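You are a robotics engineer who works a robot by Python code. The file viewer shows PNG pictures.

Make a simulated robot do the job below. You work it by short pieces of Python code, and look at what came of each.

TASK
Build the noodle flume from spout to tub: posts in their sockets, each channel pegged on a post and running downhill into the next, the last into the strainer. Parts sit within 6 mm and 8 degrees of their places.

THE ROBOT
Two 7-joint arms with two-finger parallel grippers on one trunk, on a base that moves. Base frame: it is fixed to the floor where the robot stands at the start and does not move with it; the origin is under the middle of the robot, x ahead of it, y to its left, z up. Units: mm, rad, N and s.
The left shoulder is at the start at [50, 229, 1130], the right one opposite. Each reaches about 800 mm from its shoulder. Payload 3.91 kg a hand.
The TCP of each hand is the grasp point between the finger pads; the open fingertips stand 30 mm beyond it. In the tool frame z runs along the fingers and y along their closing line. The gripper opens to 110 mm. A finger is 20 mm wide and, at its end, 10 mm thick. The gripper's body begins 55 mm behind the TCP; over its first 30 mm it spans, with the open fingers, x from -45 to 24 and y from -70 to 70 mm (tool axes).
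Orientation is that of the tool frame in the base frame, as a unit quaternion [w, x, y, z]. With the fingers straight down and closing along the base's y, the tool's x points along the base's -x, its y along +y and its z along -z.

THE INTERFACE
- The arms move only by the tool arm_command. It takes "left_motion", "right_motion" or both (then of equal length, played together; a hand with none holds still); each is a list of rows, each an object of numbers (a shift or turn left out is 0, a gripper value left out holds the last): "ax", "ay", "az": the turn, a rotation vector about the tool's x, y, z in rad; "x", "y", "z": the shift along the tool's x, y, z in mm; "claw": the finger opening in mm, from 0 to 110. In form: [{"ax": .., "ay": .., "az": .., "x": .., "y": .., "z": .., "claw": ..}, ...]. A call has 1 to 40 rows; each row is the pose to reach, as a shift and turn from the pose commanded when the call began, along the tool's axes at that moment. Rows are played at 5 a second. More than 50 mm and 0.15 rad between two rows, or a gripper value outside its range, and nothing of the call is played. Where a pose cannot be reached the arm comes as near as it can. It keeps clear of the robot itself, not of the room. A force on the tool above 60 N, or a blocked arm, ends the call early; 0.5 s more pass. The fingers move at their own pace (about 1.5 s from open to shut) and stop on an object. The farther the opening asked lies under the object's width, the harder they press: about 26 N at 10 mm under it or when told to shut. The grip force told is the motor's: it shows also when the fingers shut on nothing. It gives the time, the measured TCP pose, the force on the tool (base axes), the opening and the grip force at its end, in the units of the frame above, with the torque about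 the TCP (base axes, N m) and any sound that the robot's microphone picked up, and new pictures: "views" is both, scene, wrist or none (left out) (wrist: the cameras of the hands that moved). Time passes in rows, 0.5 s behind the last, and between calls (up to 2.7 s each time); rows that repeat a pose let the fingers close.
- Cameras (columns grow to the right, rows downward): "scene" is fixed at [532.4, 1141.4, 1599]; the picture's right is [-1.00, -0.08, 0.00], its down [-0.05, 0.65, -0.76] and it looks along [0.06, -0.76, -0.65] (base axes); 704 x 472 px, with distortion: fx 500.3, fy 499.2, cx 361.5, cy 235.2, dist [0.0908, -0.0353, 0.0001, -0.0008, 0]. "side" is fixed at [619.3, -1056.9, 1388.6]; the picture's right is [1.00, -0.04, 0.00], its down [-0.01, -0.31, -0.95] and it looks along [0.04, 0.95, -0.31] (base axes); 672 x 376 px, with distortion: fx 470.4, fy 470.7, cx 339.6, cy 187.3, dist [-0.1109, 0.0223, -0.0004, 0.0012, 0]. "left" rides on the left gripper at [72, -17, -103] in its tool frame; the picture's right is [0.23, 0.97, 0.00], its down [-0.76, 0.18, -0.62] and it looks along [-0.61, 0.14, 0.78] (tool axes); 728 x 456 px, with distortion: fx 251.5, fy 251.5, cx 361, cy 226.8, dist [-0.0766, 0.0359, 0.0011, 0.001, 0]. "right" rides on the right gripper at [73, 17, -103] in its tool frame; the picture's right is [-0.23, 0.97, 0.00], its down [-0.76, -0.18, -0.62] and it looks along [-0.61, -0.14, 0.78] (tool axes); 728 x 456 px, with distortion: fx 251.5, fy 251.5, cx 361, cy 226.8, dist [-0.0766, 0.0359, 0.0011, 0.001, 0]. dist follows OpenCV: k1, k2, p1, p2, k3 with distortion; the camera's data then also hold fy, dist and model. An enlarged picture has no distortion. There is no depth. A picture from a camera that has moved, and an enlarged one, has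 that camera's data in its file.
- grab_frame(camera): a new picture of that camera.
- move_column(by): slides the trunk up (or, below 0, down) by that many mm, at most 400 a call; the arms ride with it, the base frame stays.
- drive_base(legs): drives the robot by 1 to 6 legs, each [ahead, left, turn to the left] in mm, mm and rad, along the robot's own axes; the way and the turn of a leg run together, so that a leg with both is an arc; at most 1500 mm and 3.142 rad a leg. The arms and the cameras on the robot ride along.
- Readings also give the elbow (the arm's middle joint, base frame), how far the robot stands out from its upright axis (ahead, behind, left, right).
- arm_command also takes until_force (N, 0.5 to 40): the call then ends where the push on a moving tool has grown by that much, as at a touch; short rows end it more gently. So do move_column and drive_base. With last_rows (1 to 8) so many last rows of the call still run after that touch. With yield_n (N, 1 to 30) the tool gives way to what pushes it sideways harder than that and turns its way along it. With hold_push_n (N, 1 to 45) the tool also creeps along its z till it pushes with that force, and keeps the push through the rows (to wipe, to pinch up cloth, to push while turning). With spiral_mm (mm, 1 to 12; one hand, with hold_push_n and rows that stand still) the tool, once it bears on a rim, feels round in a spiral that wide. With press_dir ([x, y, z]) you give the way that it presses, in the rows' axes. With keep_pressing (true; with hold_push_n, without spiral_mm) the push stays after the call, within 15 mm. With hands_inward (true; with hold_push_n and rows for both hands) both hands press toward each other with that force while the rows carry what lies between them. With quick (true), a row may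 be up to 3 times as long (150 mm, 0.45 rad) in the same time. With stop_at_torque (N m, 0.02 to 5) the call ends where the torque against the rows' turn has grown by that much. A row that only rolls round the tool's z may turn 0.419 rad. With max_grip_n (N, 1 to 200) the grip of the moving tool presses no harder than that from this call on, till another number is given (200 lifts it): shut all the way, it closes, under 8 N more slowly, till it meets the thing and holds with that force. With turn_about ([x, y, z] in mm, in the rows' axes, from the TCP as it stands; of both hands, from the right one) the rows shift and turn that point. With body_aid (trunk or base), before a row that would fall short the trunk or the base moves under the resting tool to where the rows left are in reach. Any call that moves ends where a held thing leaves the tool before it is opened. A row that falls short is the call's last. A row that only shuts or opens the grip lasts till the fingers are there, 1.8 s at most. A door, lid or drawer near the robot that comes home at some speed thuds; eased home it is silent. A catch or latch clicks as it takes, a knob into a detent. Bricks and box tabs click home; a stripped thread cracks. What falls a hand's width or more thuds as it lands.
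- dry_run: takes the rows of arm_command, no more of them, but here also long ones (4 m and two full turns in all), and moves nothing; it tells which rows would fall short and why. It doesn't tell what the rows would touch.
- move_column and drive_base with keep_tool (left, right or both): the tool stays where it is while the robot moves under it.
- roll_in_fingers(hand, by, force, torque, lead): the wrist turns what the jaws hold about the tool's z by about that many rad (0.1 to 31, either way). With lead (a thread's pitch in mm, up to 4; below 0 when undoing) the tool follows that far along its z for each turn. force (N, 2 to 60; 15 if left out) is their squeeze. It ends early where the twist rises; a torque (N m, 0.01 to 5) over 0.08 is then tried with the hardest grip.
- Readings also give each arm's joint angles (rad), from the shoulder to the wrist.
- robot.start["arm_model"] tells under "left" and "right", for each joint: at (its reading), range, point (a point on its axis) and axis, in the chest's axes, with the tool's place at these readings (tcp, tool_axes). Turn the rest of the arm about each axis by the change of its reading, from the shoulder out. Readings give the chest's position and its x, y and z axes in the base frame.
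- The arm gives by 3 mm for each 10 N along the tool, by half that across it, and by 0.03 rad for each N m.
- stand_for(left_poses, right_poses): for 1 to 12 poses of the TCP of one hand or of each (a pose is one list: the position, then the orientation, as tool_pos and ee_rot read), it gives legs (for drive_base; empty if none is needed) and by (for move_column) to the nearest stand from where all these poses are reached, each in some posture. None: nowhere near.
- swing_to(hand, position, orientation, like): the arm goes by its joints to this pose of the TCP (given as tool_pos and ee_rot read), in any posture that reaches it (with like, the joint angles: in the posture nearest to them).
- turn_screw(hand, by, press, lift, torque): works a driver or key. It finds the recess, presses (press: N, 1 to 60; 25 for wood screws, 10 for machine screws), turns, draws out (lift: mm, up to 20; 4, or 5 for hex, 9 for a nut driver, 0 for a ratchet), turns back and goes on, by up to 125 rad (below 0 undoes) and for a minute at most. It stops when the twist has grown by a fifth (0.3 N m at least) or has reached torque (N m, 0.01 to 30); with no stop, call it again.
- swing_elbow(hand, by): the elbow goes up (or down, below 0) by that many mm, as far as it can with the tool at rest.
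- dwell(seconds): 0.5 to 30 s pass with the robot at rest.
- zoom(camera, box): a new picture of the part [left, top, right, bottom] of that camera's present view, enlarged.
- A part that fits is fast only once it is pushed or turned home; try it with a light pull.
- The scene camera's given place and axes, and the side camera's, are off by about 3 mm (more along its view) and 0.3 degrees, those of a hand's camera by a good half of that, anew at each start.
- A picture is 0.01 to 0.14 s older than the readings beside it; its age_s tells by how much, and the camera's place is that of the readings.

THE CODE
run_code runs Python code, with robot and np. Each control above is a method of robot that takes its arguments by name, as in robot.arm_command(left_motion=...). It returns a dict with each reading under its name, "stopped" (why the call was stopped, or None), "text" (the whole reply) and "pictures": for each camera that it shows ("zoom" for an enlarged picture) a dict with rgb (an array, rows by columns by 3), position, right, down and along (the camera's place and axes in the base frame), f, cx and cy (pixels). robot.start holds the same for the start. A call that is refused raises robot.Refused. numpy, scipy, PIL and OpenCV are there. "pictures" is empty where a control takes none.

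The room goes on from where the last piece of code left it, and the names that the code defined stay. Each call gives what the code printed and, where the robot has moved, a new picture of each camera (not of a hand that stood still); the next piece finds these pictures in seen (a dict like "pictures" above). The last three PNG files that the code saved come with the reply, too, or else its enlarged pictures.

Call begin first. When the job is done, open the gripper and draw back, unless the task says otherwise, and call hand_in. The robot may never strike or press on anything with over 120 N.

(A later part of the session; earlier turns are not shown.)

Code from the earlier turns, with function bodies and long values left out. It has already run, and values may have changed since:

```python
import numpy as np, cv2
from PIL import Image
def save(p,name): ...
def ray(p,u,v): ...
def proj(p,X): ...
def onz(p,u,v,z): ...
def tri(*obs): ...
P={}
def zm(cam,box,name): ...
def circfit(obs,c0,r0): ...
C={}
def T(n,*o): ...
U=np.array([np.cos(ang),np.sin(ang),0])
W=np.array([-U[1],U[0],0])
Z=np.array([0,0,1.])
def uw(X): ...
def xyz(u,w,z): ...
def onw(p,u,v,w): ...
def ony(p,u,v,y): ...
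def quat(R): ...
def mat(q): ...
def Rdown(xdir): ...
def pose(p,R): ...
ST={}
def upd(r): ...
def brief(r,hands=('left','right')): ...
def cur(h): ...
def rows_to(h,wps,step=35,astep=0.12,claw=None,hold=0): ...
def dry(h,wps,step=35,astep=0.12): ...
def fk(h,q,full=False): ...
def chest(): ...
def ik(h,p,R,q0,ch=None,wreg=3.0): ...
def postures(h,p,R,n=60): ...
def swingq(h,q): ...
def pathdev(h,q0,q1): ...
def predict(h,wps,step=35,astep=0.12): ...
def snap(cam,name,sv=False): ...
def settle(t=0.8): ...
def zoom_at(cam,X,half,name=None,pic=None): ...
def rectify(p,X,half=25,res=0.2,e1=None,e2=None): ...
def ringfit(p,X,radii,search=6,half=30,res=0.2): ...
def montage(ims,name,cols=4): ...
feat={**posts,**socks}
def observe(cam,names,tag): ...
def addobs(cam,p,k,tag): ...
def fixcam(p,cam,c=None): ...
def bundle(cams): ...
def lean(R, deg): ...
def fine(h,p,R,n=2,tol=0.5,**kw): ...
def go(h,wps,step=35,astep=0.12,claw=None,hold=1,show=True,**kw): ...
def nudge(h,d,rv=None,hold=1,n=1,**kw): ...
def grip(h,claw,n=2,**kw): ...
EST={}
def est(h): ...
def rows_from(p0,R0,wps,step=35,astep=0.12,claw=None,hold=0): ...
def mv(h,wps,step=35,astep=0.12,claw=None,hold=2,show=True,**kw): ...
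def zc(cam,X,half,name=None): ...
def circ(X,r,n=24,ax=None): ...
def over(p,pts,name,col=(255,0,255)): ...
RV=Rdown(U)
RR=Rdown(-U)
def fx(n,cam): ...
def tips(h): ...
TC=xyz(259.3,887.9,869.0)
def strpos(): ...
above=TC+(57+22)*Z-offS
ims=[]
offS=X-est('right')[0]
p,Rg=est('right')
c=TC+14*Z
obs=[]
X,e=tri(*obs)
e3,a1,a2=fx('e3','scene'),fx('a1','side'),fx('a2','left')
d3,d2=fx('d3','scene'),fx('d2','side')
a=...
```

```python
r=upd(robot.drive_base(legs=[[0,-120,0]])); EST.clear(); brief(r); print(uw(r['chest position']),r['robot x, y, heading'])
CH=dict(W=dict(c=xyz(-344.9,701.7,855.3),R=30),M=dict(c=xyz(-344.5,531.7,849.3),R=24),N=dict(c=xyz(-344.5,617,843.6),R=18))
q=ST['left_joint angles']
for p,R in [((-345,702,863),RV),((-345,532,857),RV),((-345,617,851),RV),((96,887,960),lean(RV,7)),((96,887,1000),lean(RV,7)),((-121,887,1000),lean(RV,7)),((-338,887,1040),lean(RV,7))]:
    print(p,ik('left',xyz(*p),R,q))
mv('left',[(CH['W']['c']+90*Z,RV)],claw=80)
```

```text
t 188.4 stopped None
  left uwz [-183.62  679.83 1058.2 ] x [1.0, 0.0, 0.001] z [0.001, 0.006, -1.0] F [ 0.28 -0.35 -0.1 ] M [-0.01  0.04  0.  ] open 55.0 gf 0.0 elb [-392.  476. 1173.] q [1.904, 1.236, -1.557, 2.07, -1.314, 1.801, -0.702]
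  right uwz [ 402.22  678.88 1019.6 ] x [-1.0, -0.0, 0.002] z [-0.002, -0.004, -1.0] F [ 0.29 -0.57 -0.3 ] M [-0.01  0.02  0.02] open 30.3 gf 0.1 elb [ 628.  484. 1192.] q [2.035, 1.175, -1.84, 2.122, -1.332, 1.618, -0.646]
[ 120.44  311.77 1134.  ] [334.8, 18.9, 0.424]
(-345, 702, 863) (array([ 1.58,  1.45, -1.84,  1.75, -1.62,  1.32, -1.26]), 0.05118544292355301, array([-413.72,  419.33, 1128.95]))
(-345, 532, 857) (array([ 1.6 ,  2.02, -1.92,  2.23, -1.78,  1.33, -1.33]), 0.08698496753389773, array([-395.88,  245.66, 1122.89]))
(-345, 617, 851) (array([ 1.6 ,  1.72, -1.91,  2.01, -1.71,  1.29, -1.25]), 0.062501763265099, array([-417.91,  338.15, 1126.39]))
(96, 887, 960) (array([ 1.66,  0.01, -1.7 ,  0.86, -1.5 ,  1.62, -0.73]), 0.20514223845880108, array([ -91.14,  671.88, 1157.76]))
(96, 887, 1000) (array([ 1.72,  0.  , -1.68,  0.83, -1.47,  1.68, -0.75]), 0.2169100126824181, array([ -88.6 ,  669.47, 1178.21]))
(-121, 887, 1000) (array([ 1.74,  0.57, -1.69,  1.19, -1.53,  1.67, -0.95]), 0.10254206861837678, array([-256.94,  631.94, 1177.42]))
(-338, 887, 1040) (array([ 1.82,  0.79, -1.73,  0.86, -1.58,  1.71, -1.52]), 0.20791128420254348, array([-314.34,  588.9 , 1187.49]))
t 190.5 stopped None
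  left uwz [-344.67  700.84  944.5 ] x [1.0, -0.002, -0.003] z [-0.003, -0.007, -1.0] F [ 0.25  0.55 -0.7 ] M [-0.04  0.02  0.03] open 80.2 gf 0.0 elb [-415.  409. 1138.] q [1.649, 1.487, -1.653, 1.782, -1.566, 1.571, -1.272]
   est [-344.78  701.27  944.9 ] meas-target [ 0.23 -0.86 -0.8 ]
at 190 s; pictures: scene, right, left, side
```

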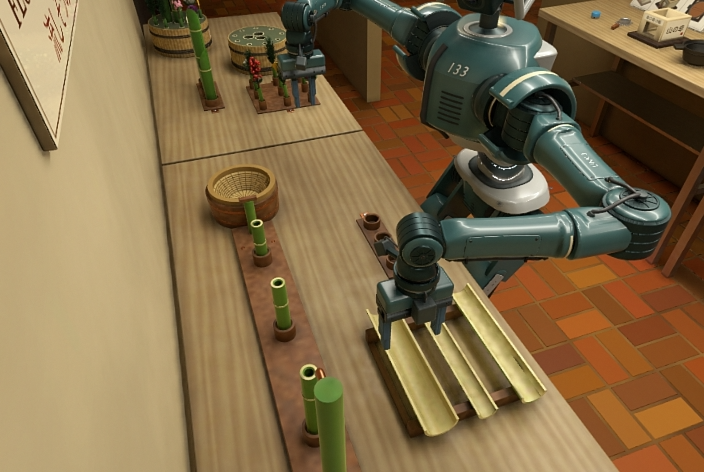

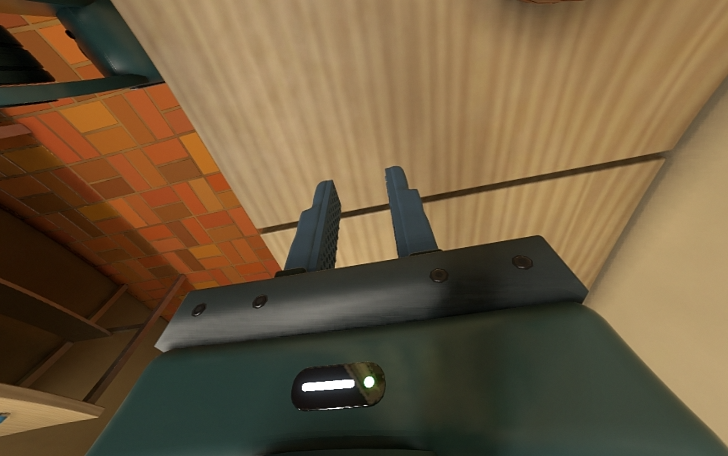

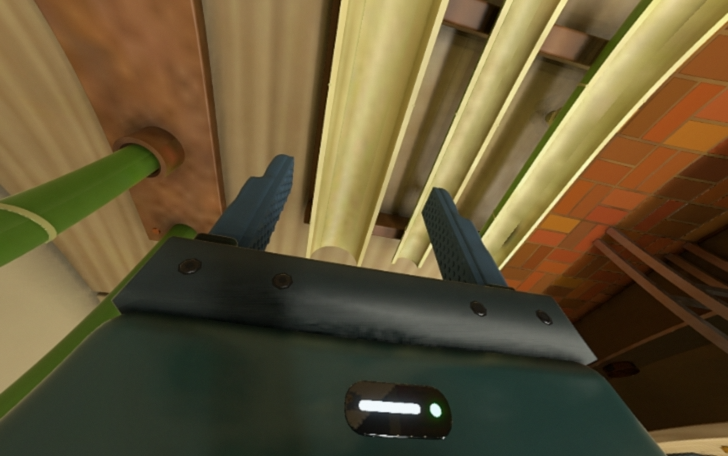

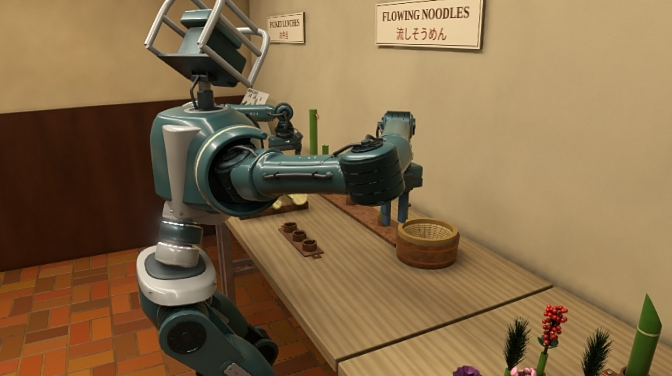

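```python
z=zm('left',[470,40,650,200],'h1')
pl=fixcam(robot.grab_frame(camera='left')['pictures']['left'],'left')
print(uw(onw(pl,548,115,531.7)))
print('M peg in b1',uw(onw(fx('b1','side'),60,345,531.7)),'N peg',uw(onw(fx('b1','side'),251,222,617)),'W peg',uw(onw(fx('b1','side'),505,180,701.7)))
pts=[CH['W']['c']+s*30*W+t*U for s in(-1,1) for t in np.arange(-130,131,10)]
over(pl,[np.array(pts)],'h2')
```

```text
[-291.6   531.7   800.71]
M peg in b1 [-319.81  531.7   804.54] N peg [-399.95  617.    804.91] W peg [-396.53  701.7   806.96]
at 190 s; pictures: h1.png, h2.png
```

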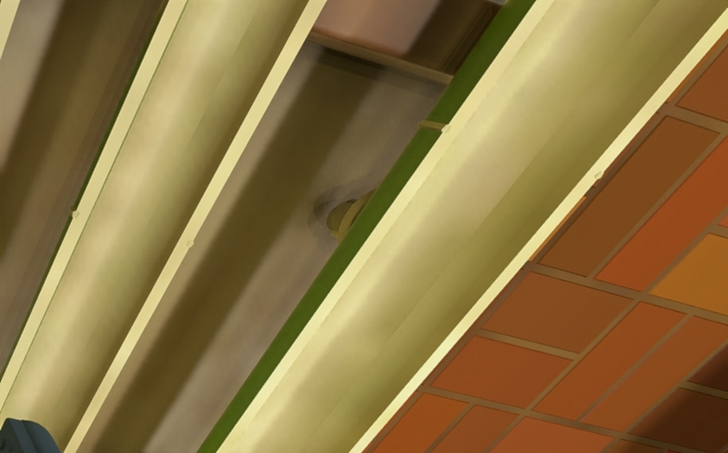

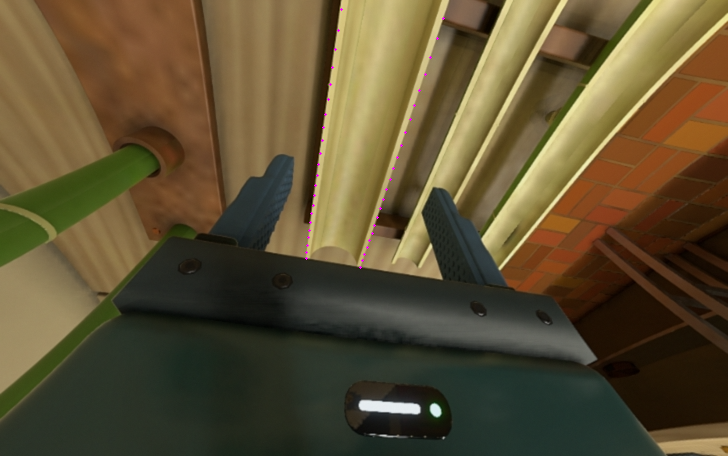

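```python
g=CH['W']['c']+8*Z
mv('left',[(g+35*Z,RV)],step=15)
mv('left',[(g,RV)],step=4)
pl=fixcam(robot.grab_frame(camera='left')['pictures']['left'],'left'); over(pl,[np.array(pts)],'h2')
```

```text
t 191.8 stopped None
  left uwz [-343.07  701.22  898.9 ] x [1.0, -0.002, 0.0] z [0.0, 0.0, -1.0] F [ 0.33 -0.48 -0.3 ] M [ 0.01  0.03 -0.02] open 80.2 gf 0.0 elb [-414.  412. 1132.] q [1.555, 1.473, -1.698, 1.772, -1.6, 1.433, -1.267]
   est [-344.29  701.54  898.5 ] meas-target [ 1.83 -0.48  0.6 ]
t 194.1 stopped None
  left uwz [-344.06  702.43  863.1 ] x [1.0, -0.002, 0.001] z [0.001, -0.002, -1.0] F [0.02 0.54 0.2 ] M [-0.01  0.02  0.02] open 80.2 gf 0.1 elb [-409.  422. 1126.] q [1.484, 1.45, -1.733, 1.745, -1.627, 1.328, -1.267]
   est [-344.69  701.88  863.25] meas-target [ 0.84  0.73 -0.2 ]
at 194 s; pictures: scene, left, side, h2.png
```

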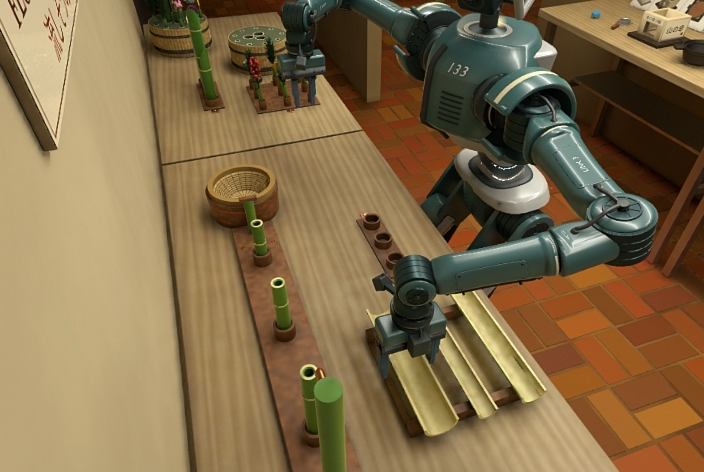

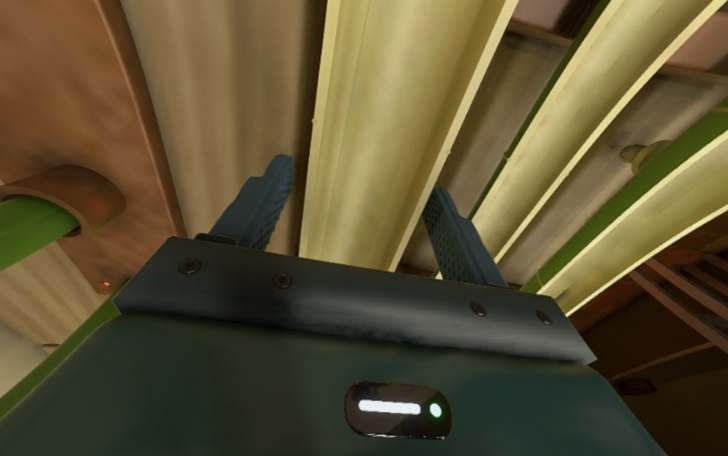

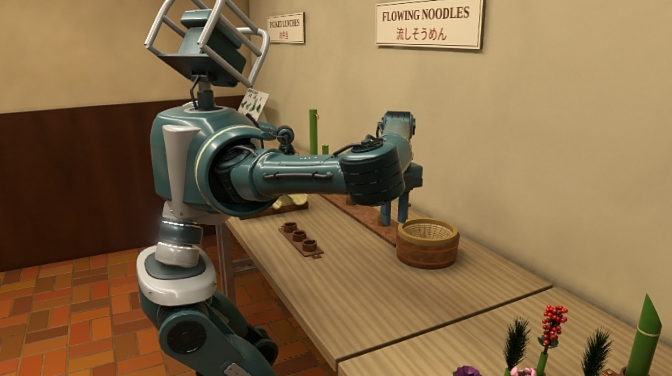

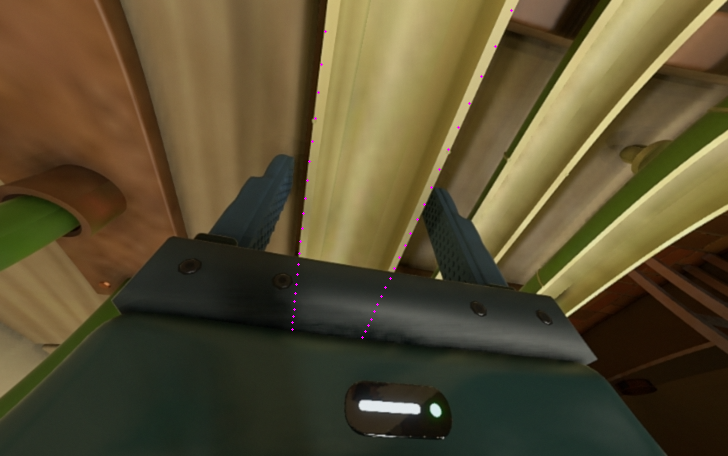

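```python
mv('right',[(xyz(220,650,1270),Rdown(-W*np.cos(0.5)-U*np.sin(0.5)))])
grip('left',66); grip('left',52,n=3)
pg,Rg=est('left')
mv('left',[(pg+50*Z,Rg)],step=6)
RS=Rdown(np.array([1.,0,0]))
mv('left',[(pg+130*Z,Rg),(xyz(-150,690,1030),Rg)],step=25)
```

```text
t 196.5 stopped None
  right uwz [ 220.7  650.  1269. ] x [-0.477, -0.879, 0.004] z [-0.002, -0.004, -1.0] F [ 0.72 -0.11 -0.4 ] M [0.01 0.   0.02] open 30.3 gf 0.0 elb [ 480.  542. 1351.] q [2.44, 0.489, -1.607, 1.595, -0.761, 1.894, -1.414]
   est [ 220.35  650.   1269.5 ] meas-target [ 0.7  0.  -1. ]
t 197.2 stopped None
  left uwz [-343.84  702.44  863.4 ] x [1.0, -0.002, 0.001] z [0.001, -0.002, -1.0] F [ 0.05 -0.13  0.5 ] M [0.01 0.   0.02] open 66.4 gf 0.0 elb [-409.  422. 1126.] q [1.48, 1.45, -1.73, 1.745, -1.627, 1.33, -1.267]
t 198.2 stopped None
  left uwz [-343.84  702.44  863.6 ] x [1.0, -0.002, 0.001] z [0.001, -0.002, -1.0] F [ 0.46 -0.43  0.6 ] M [-0.03  0.01  0.04] open 62.1 gf 25.0 elb [-409.  422. 1126.] q [1.482, 1.45, -1.73, 1.745, -1.627, 1.33, -1.267]
t 200.5 stopped None
  left uwz [-343.89  702.58  914.1 ] x [1.0, -0.002, 0.001] z [0.001, -0.002, -1.0] F [-0.46  0.21 -0.9 ] M [-0.02  0.03 -0.02] open 62.1 gf 25.0 elb [-413.  411. 1132.] q [1.552, 1.48, -1.644, 1.777, -1.592, 1.482, -1.271]
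   est [-344.49  702.06  913.46] meas-target [0.8  0.69 0.85]
t 203.4 stopped None
  left uwz [-147.89  689.68 1030.1 ] x [1.0, -0.002, 0.001] z [0.001, -0.002, -1.0] F [-0.    1.21 -0.8 ] M [-0.01  0.    0.02] open 62.1 gf 24.7 elb [-378.  504. 1173.] q [1.808, 1.141, -1.553, 2.084, -1.367, 1.726, -0.611]
   est [-148.95  689.84 1030.05] meas-target [ 2.11 -0.32  0.1 ]
at 203 s; pictures: scene, right, left, side
```

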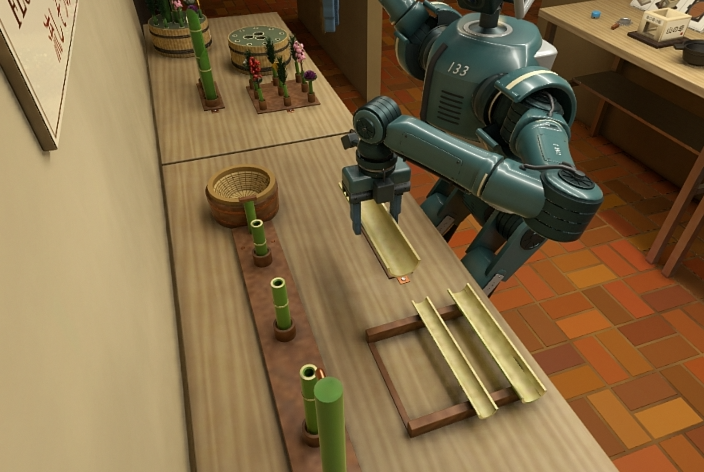

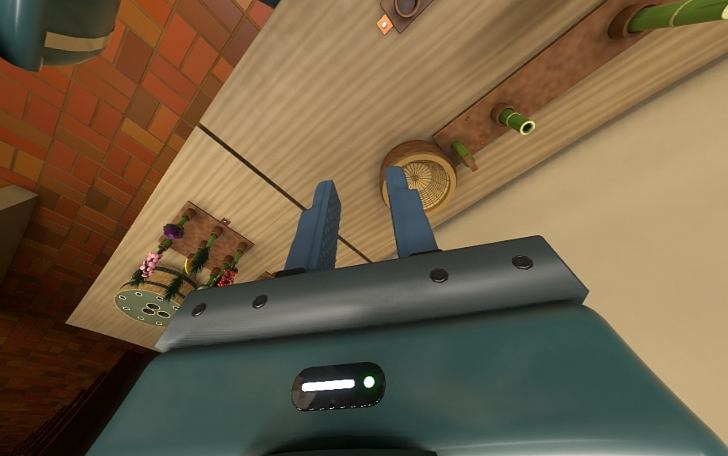

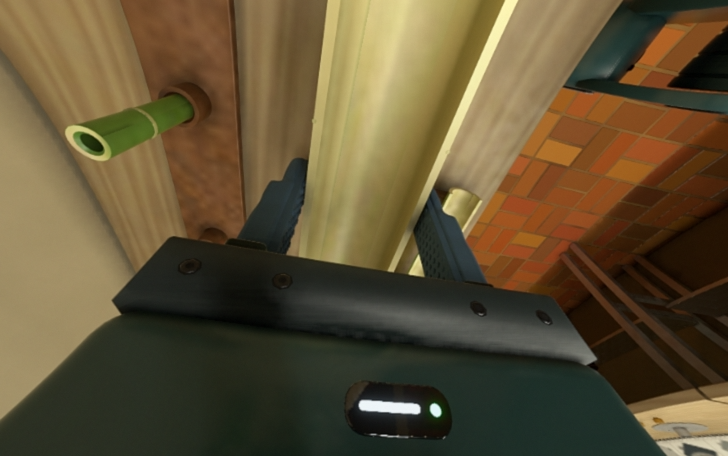

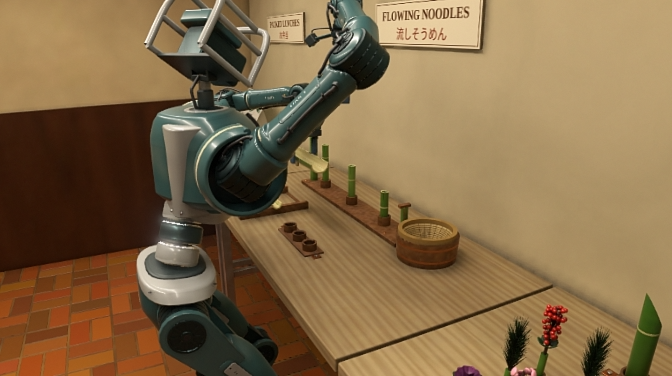

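```python
mv('left',[(xyz(-20,800,1070),Rg),(xyz(-20,800,1070),RS)],step=25,astep=0.1)
settle()
p,R=est('left'); cc=p+R@np.array([0,0,8.])
a=zc('side',cc-20*Z,85,'w1'); b=zc('side',cc-45*Z-53*R[:,0],30,'w2')
def chan_pts(cc,R,Rad):
    return np.array([cc+R@np.array([t,s*Rad,0]) for s in(-1,1) for t in np.arange(-130,131,10)]+[cc+R@np.array([t,Rad*np.cos(a),Rad*np.sin(a)]) for t in(-130,130) for a in np.linspace(0,np.pi,13)])
over(a,[chan_pts(cc,R,30)],'w1'); over(b,[],'w2')
im=rectify(b,cc-45*Z-53*R[:,0],30,0.1,e1=R[:,0],e2=Z); Image.fromarray(im).save('w3.png')
```

```text
t 207.7 stopped None
  left uwz [ -22.13  800.84 1070.6 ] x [0.41, 0.912, 0.0] z [-0.002, 0.001, -1.0] F [ 0.24 -0.44 -1.3 ] M [0.02 0.01 0.  ] open 62.1 gf 24.7 elb [-258.  617. 1224.] q [1.915, 0.572, -1.658, 1.545, -1.286, 1.679, 0.555]
   est [ -21.06  800.42 1070.3 ] meas-target [-2.13  0.84  0.6 ]
at 209 s; pictures: scene, left, side, w1.png, w2.png, w3.png
```

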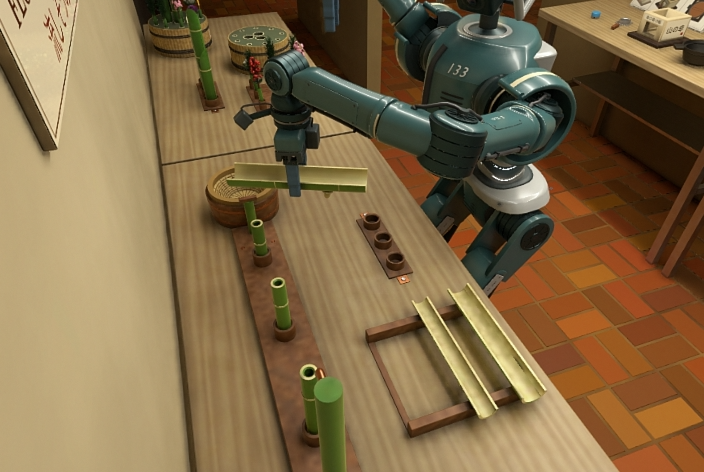

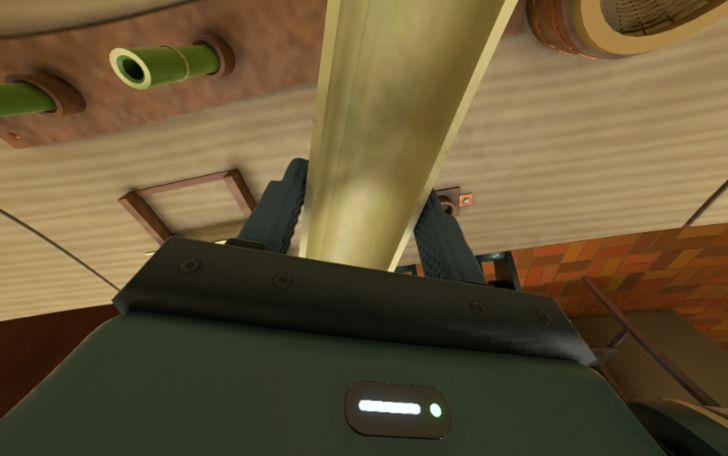

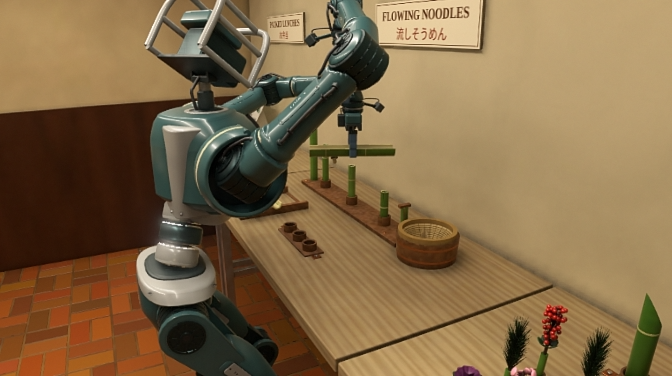

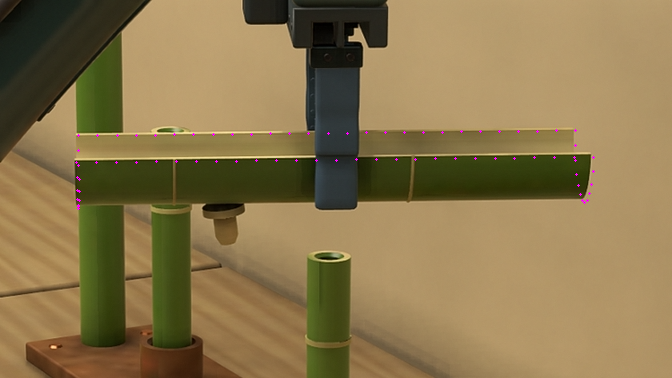

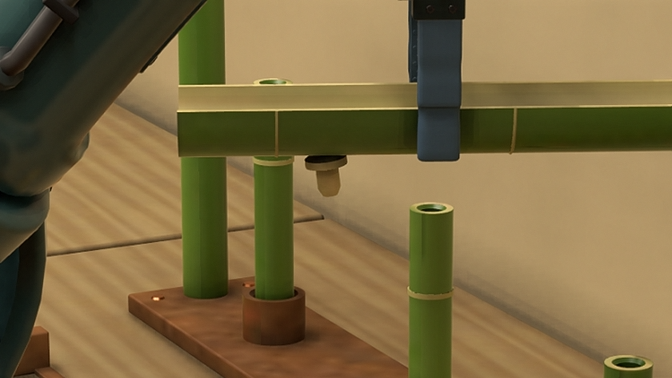

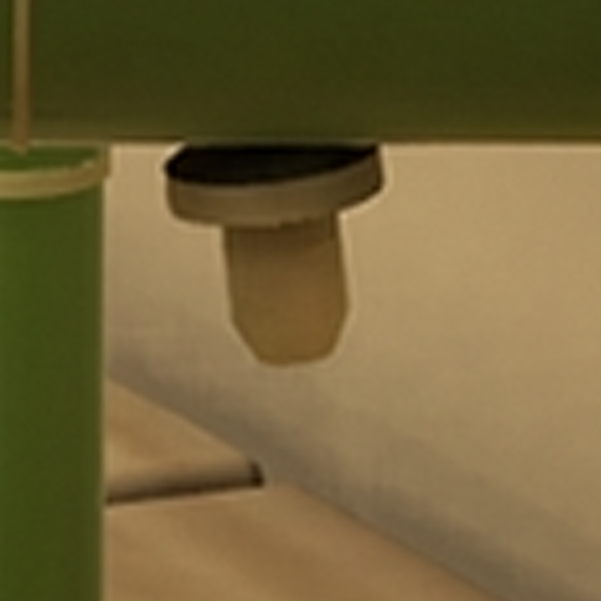

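```python
col=np.array([-55.3,0,43.0]); pegd=np.array([np.sin(np.radians(6)),0,np.cos(np.radians(6))])
RP=lean(RV,6.3)
tgt=feat['P3']-RP@col
print(uw(tgt))
mv('left',[(xyz(-20,800,1070),RV),(tgt+70*Z,RP)],step=25,astep=0.1)
mv('left',[(tgt+35*Z,RP)],step=8); mv('left',[(tgt+23*Z,RP)],step=4)
def pegview(post,cams=('side',)):
    p,R=est('left'); c=p+R@col; tip=c+16*(R@pegd)
    for i,cam in enumerate(cams):
        a=zc(cam,post+12*Z,25,'pv'+cam); im=over(a,[circ(post,13,12),circ(c,11,12),[tip]],None)
        uvc=proj(a,post+12*Z)[0]; x0=int(np.clip(uvc[0]-90,0,im.shape[1]-180)); y0=int(np.clip(uvc[1]-75,0,im.shape[0]-150))
        raw=cv2.resize(np.asarray(a['rgb'])[y0:y0+150,x0:x0+180],None,fx=4,fy=4,interpolation=cv2.INTER_CUBIC)
        for u,v in proj(a,np.vstack([circ(post,13,16),circ(c,11,16),[tip],[post]])):
            cv2.circle(raw,(int(round((u-x0+.5)*4-.5)),int(round((v-y0+.5)*4-.5))),2,(255,0,255),-1)
        Image.fromarray(raw).save(f'pv{i}.png')
    print('tip-post',uw(tip-post))
pegview(feat['P3'],('side','scene'))
```

```text
[ 94.07 887.51 959.71]
t 212.7 stopped None
  left uwz [  94.39  887.65 1028.8 ] x [0.994, 0.004, -0.109] z [-0.109, 0.003, -0.994] F [-0.92  0.64 -1.1 ] M [ 0.   -0.02  0.  ] open 62.1 gf 25.3 elb [ -87.  665. 1194.] q [1.763, 0.003, -1.655, 0.81, -1.454, 1.723, -0.768]
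   est [  94.18  887.56 1029.4 ] meas-target [ 0.31  0.13 -0.91]
t 214.2 stopped None
  left uwz [ 93.6  889.54 995.1 ] x [0.994, 0.004, -0.109] z [-0.109, 0.003, -0.994] F [-0.6  -0.61 -1.3 ] M [ 0.01 -0.04  0.  ] open 62.1 gf 25.1 elb [ -92.  665. 1175.] q [1.71, 0.019, -1.676, 0.845, -1.477, 1.669, -0.749]
   est [ 93.95 888.02 994.8 ] meas-target [-0.48  2.03  0.39]
t 215.6 stopped None
  left uwz [ 93.77 887.27 984.2 ] x [0.994, 0.004, -0.111] z [-0.111, 0.002, -0.994] F [ 0.23 -0.21 -0.5 ] M [-0.02 -0.   -0.03] open 62.1 gf 24.5 elb [ -96.  669. 1173.] q [1.693, 0.024, -1.682, 0.859, -1.485, 1.649, -0.738]
   est [ 94.   887.45 983.08] meas-target [-0.3  -0.25  1.49]
tip-post [-0.17 -0.08  7.39]
at 216 s; pictures: scene, left, side, pv0.png, pv1.png
```

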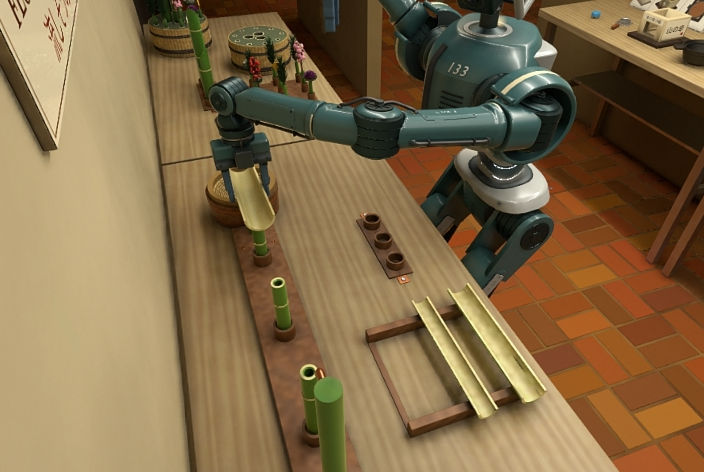

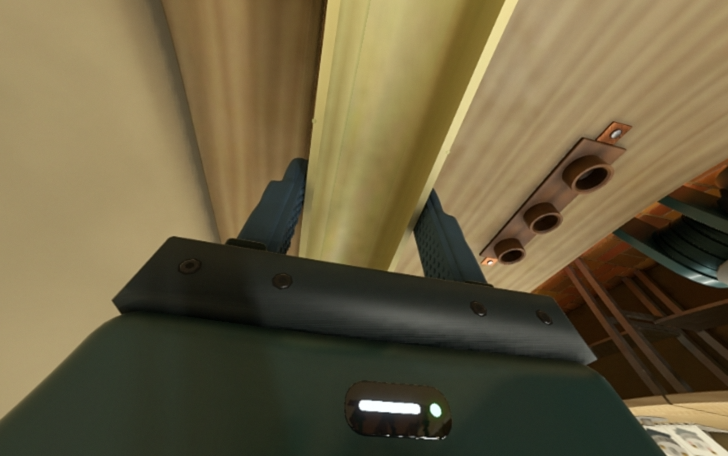

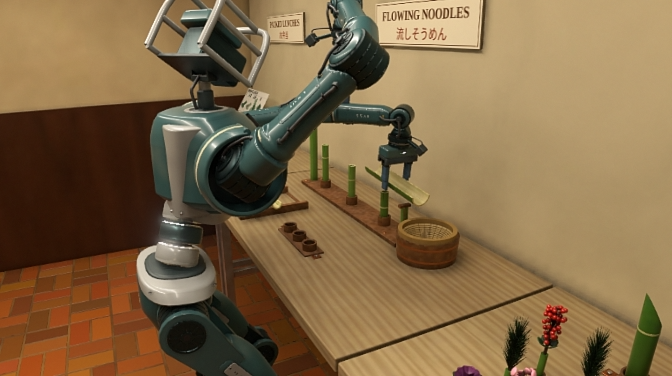

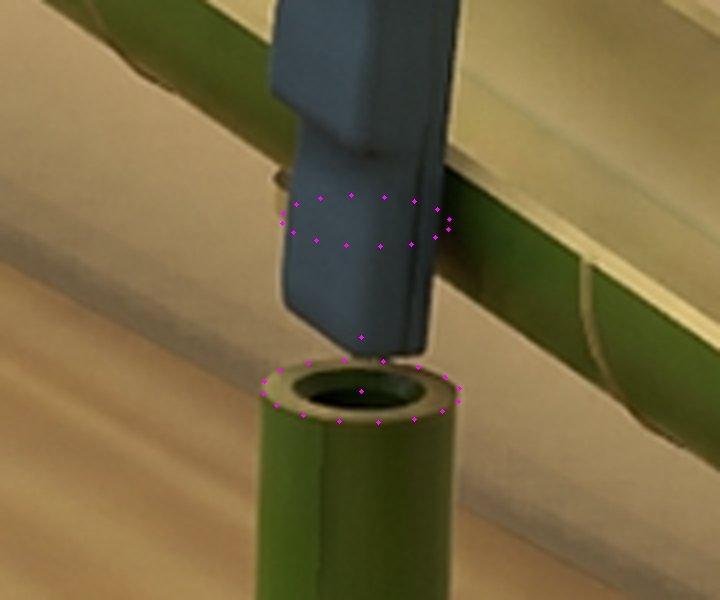

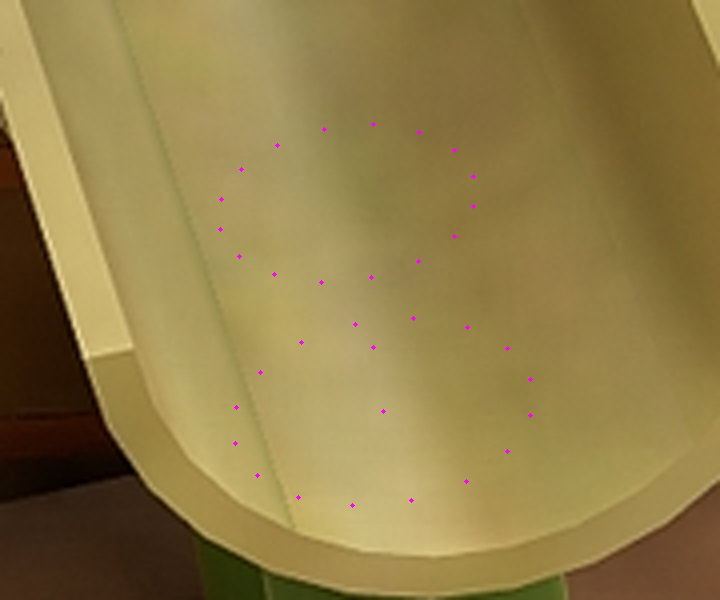

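```python
tgt2=tgt+0.5*W+0.2*U
r=mv('left',[(tgt2+17*Z,RP),(tgt2-4*Z,RP)],step=1.5,until_force=4,hold=0)
settle(); brief(ST,('left',)); p,R=cur('left'); print('collar-post',uw(p+R@col-feat['P3']))
cc=p+R@np.array([-0.7,0,7.])
a=zc('side',cc-20*Z,70); over(a,[chan_pts(cc,R,30)],'w1')
a=zc('scene',cc-20*Z,110); over(a,[chan_pts(cc,R,30)],'w2')
```

```text
t 220.4 stopped stopped in row 19 (left hand): the force on the tool changed by as much as was asked; the commanded pose now lies on the row's line, as far along as the tool got
  left uwz [ 93.62 885.47 958.9 ] x [0.994, -0.004, -0.112] z [-0.112, 0.001, -0.994] F [ 0.36 -0.16  0.9 ] M [-0.01  0.13 -0.01] open 61.8 gf 24.3 elb [ -91.  671. 1156.] q [1.653, 0.024, -1.7, 0.867, -1.504, 1.611, -0.738]
   est [ 93.62 885.47 958.9 ] meas-target [-0.65 -2.54  3.19]
    ["stopped in row 19 (left hand): the force on the tool changed by as much as was asked; the commanded pose now lies on the row's line, as far along as the tool got"]
t 221.2 stopped None
  left uwz [ 93.11 887.02 958.8 ] x [0.994, -0.004, -0.11] z [-0.11, 0.001, -0.994] F [ 0.31 -0.03  0.  ] M [-0.04  0.05  0.03] open 61.8 gf 25.0 elb [ -92.  669. 1159.] q [1.653, 0.028, -1.698, 0.869, -1.504, 1.609, -0.738]
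collar-post [-0.96 -0.26 -0.91]
at 221 s; pictures: scene, left, side, w1.png, w2.png
```

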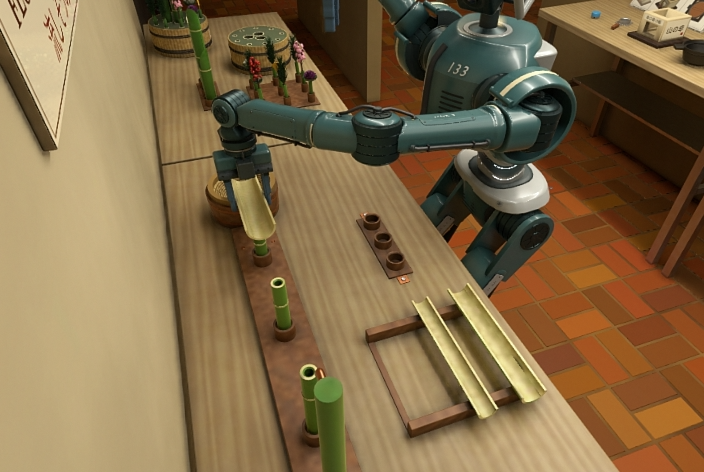

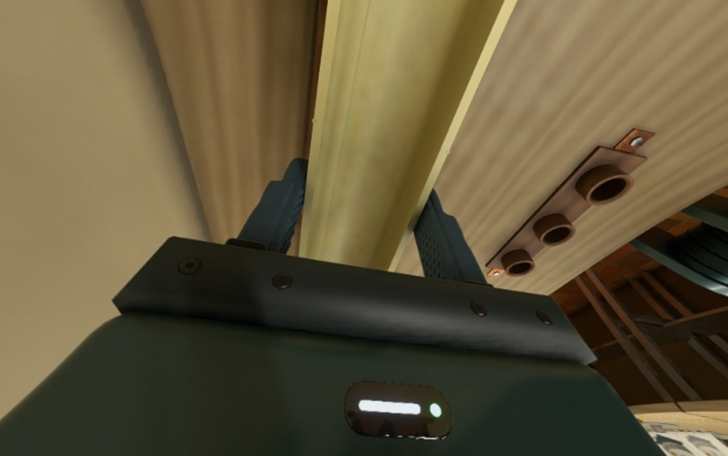

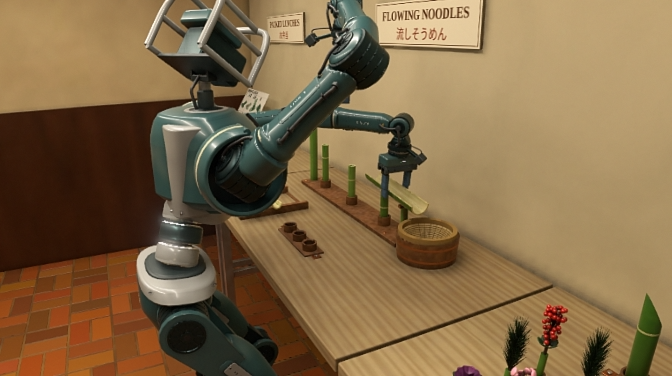

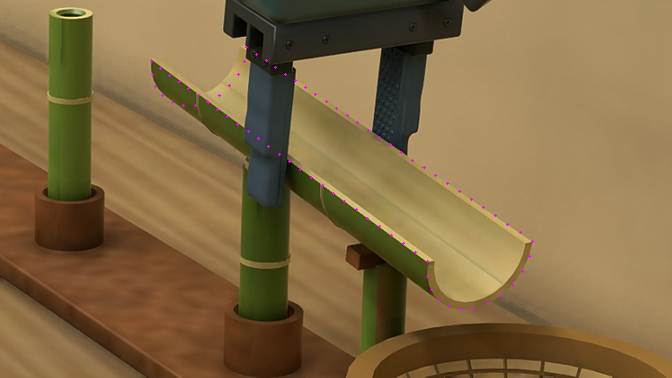

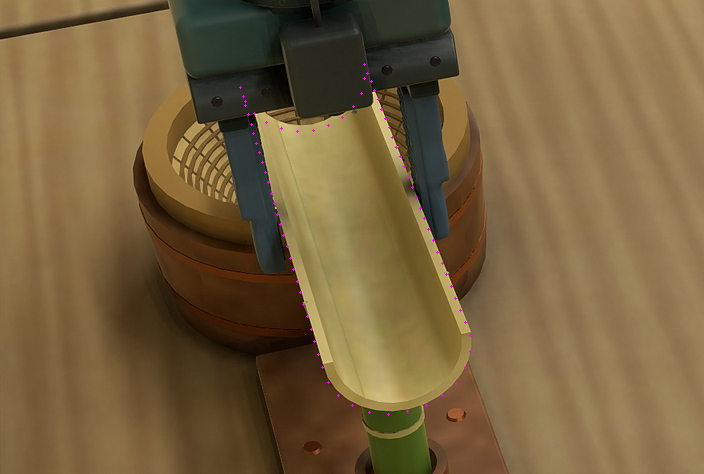

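```python
grip('left',60); grip('left',66); grip('left',86)
p,R=est('left'); mv('left',[(p-35*R[:,2],R)],step=6); mv('left',[(p+80*Z,R),(xyz(-150,700,1040),RV)],step=25)
a=zc('side',cc-20*Z,70,'w1'); over(a,[],'w1')
a=zc('scene',cc-20*Z,110,'w2'); over(a,[],'w2')
pegview(feat['P3'])
```

```text
t 221.8 stopped None
  left uwz [ 92.98 886.97 958.9 ] x [0.994, -0.004, -0.109] z [-0.109, -0.001, -0.994] F [0.12 0.27 0.5 ] M [-0.03  0.05 -0.02] open 62.2 gf 6.5 elb [ -96.  670. 1154.] q [1.651, 0.028, -1.696, 0.867, -1.503, 1.611, -0.74]
t 222.4 stopped None
  left uwz [ 94.45 887.07 958.6 ] x [0.994, -0.007, -0.109] z [-0.109, -0.001, -0.994] F [ 0.04 -1.12 -0.9 ] M [-0.01 -0.    0.  ] open 66.4 gf 0.0 elb [ -96.  670. 1154.] q [1.651, 0.028, -1.698, 0.867, -1.504, 1.609, -0.74]
t 223.4 stopped None
  left uwz [ 94.36 887.11 958.6 ] x [0.994, -0.007, -0.109] z [-0.109, -0.001, -0.994] F [-0.55  0.25  0.7 ] M [ 0.02 -0.02 -0.02] open 86.3 gf 0.0 elb [ -96.  670. 1154.] q [1.651, 0.028, -1.698, 0.867, -1.504, 1.609, -0.74]
t 225.2 stopped None
  left uwz [ 98.3  887.08 994.1 ] x [0.994, -0.007, -0.109] z [-0.109, -0.001, -0.994] F [-0.35  0.93  0.3 ] M [-0.01  0.02  0.01] open 86.3 gf 0.0 elb [ -88.  669. 1174.] q [1.703, 0.007, -1.672, 0.834, -1.48, 1.665, -0.756]
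   est [ 97.93 886.25 993.89] meas-target [0.75 1.66 0.42]
t 228.7 stopped None
  left uwz [-149.63  699.91 1039.3 ] x [1.0, 0.005, 0.0] z [0.0, 0.0, -1.0] F [-0.64  0.29  0.  ] M [-0.01 -0.    0.01] open 86.3 gf 0.0 elb [-375.  511. 1175.] q [1.831, 1.121, -1.553, 2.04, -1.354, 1.74, -0.623]
   est [-149.82  699.95 1039.65] meas-target [ 0.37 -0.09 -0.7 ]
tip-post [-237.83 -187.68   57.7 ]
at 229 s; pictures: scene, left, side, w1.png, w2.png, pv0.png
```

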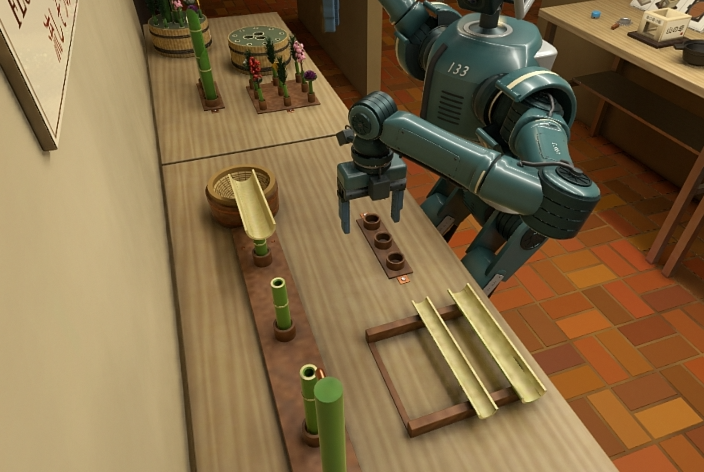

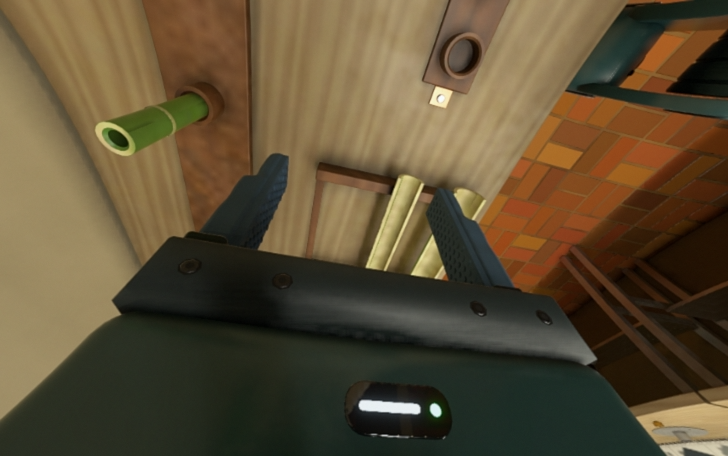

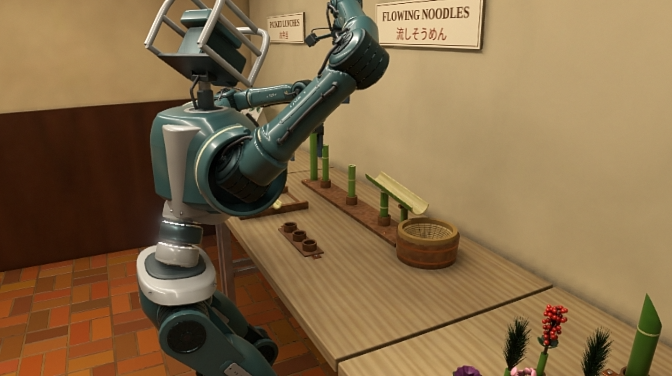

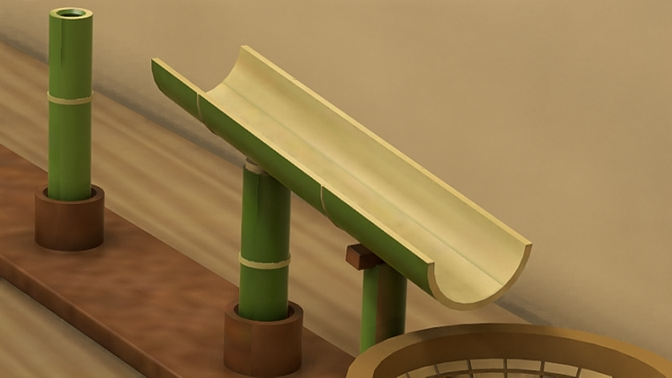

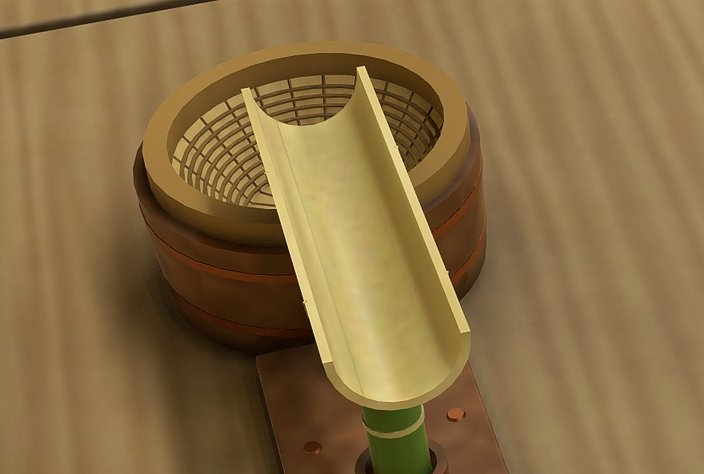

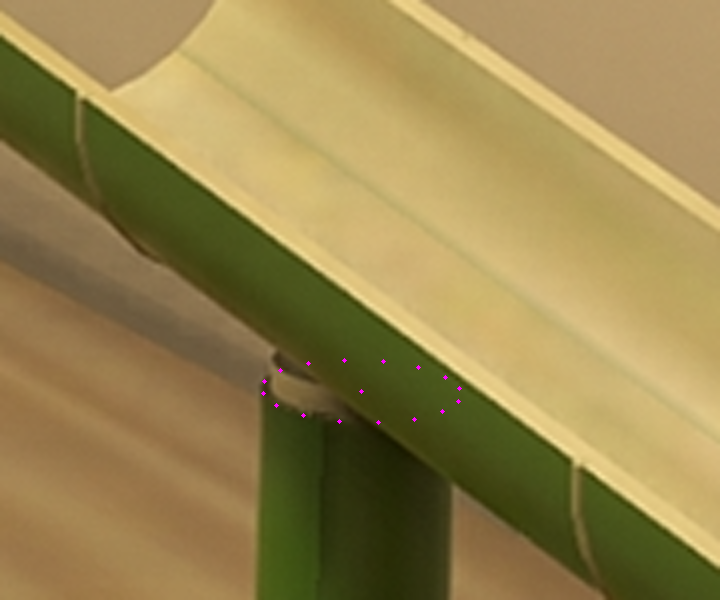

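```python
a,b=P['w1'],P['w2']
def chan_measure(obs,name):
    X=[tri(*o) for o in obs]
    for x,e in X: print('  ',uw(x),e)
    f=(X[0][0]+X[1][0])/2; l=(X[2][0]+X[3][0])/2; d=uw(l-f)
    print(name,'up',uw(f),'down',uw(l),'len',np.linalg.norm(d).round(1),'slope',np.degrees(np.arctan2(-d[2],d[0])).round(2),'yaw',np.degrees(np.arctan2(d[1],d[0])).round(2),'roll',np.degrees(np.arcsin((X[1][0][2]+X[3][0][2]-X[0][0][2]-X[2][0][2])/2/np.linalg.norm(X[1][0]-X[0][0]))).round(2))
    return f,l
Wpose=chan_measure([[(a,154,58),(b,464,331)],[(a,245,45),(b,328,362)],[(a,430,262),(b,361,67)],[(a,528,244),(b,246,88)]],'W')
RM=Rdown(-U); gM=CH['M']['c']+8*Z
wps=[(xyz(-220,680,1040),Rdown(W)),(xyz(-300,600,1000),RM),(gM+80*Z,RM)]
dry('left',wps+[(gM,RM)])
mv('left',wps,claw=70)
```

```text
[-36.94 859.25 967.95] [0.25 0.25]
   [-36.55 915.29 967.65] [0.68 0.68]
   [220.37 858.37 936.55] [0.15 0.15]
   [220.99 914.01 936.46] [0.06 0.06]
W up [-36.74 887.27 967.8 ] down [220.68 886.19 936.51] len 259.3 slope 6.93 yaw -0.24 roll -0.2
every row is in reach
t 235.5 stopped None
  left uwz [-343.48  529.43  933.8 ] x [-1.0, 0.002, -0.005] z [0.005, 0.003, -1.0] F [-0.42  0.52  0.8 ] M [-0.   -0.01 -0.07] open 69.9 gf 0.0 elb [-387.  234. 1103.] q [1.787, 2.08, -1.747, 2.278, -1.637, 1.646, 1.777]
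   est [-343.99  530.57  935.55] meas-target [ 1.02 -2.27 -3.5 ]
at 235 s; pictures: scene, left, side
```

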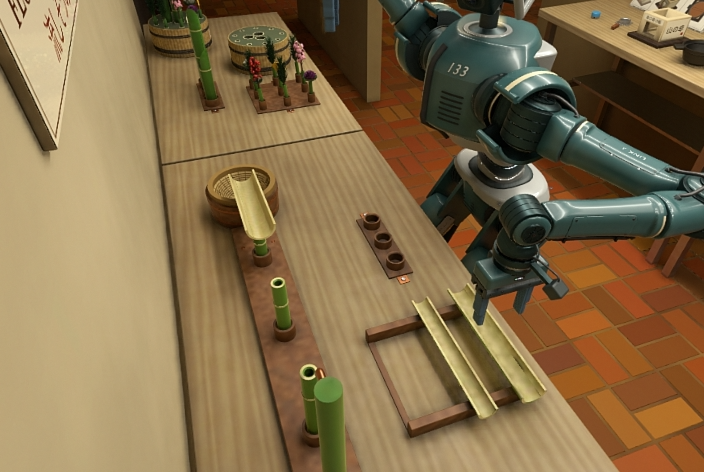

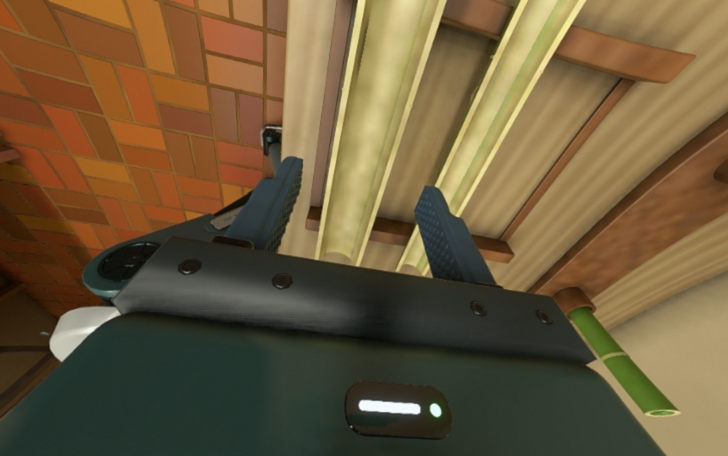

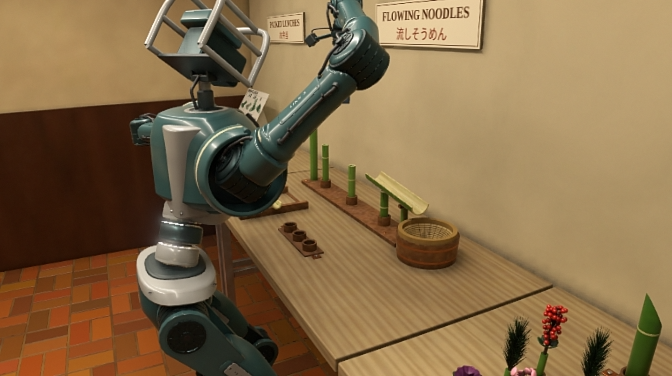

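```python
mv('left',[(gM+45*Z,RM)],step=10); mv('left',[(gM+26*Z,RM)],step=4); mv('left',[(gM,RM)],step=3)
pts=[CH['M']['c']+s*24*W+t*U for s in(-1,1) for t in np.arange(-130,131,10)]
pl=fixcam(robot.grab_frame(camera='left')['pictures']['left'],'left'); over(pl,[np.array(pts)],'h2')
```

```text
t 237.0 stopped None
  left uwz [-343.94  532.06  901.4 ] x [-1.0, 0.002, -0.003] z [0.003, 0.002, -1.0] F [-0.02 -0.76 -0.1 ] M [-0.05  0.01 -0.02] open 69.9 gf 0.1 elb [-386.  236. 1102.] q [1.751, 2.068, -1.834, 2.264, -1.7, 1.541, 1.78]
   est [-344.31  531.82  902.  ] meas-target [ 0.56  0.36 -0.9 ]
t 238.4 stopped None
  left uwz [-345.57  533.56  883.9 ] x [-1.0, 0.003, -0.002] z [0.002, -0.003, -1.0] F [-0.46  0.43  0.2 ] M [-0.    0.01  0.02] open 69.9 gf 0.0 elb [-391.  240. 1104.] q [1.726, 2.049, -1.887, 2.246, -1.735, 1.482, 1.789]
   est [-344.77  532.16  883.45] meas-target [-1.07  1.86  0.6 ]
t 240.7 stopped None
  left uwz [-344.17  533.25  857.9 ] x [-1.0, 0.003, -0.002] z [0.002, -0.003, -1.0] F [-0.76  0.02 -0.4 ] M [ 0.    0.   -0.01] open 69.9 gf 0.1 elb [-395.  242. 1107.] q [1.735, 2.037, -1.998, 2.225, -1.799, 1.401, 1.798]
   est [-344.42  532.09  857.45] meas-target [0.33 1.55 0.6 ]
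at 241 s; pictures: scene, left, side, h2.png
```

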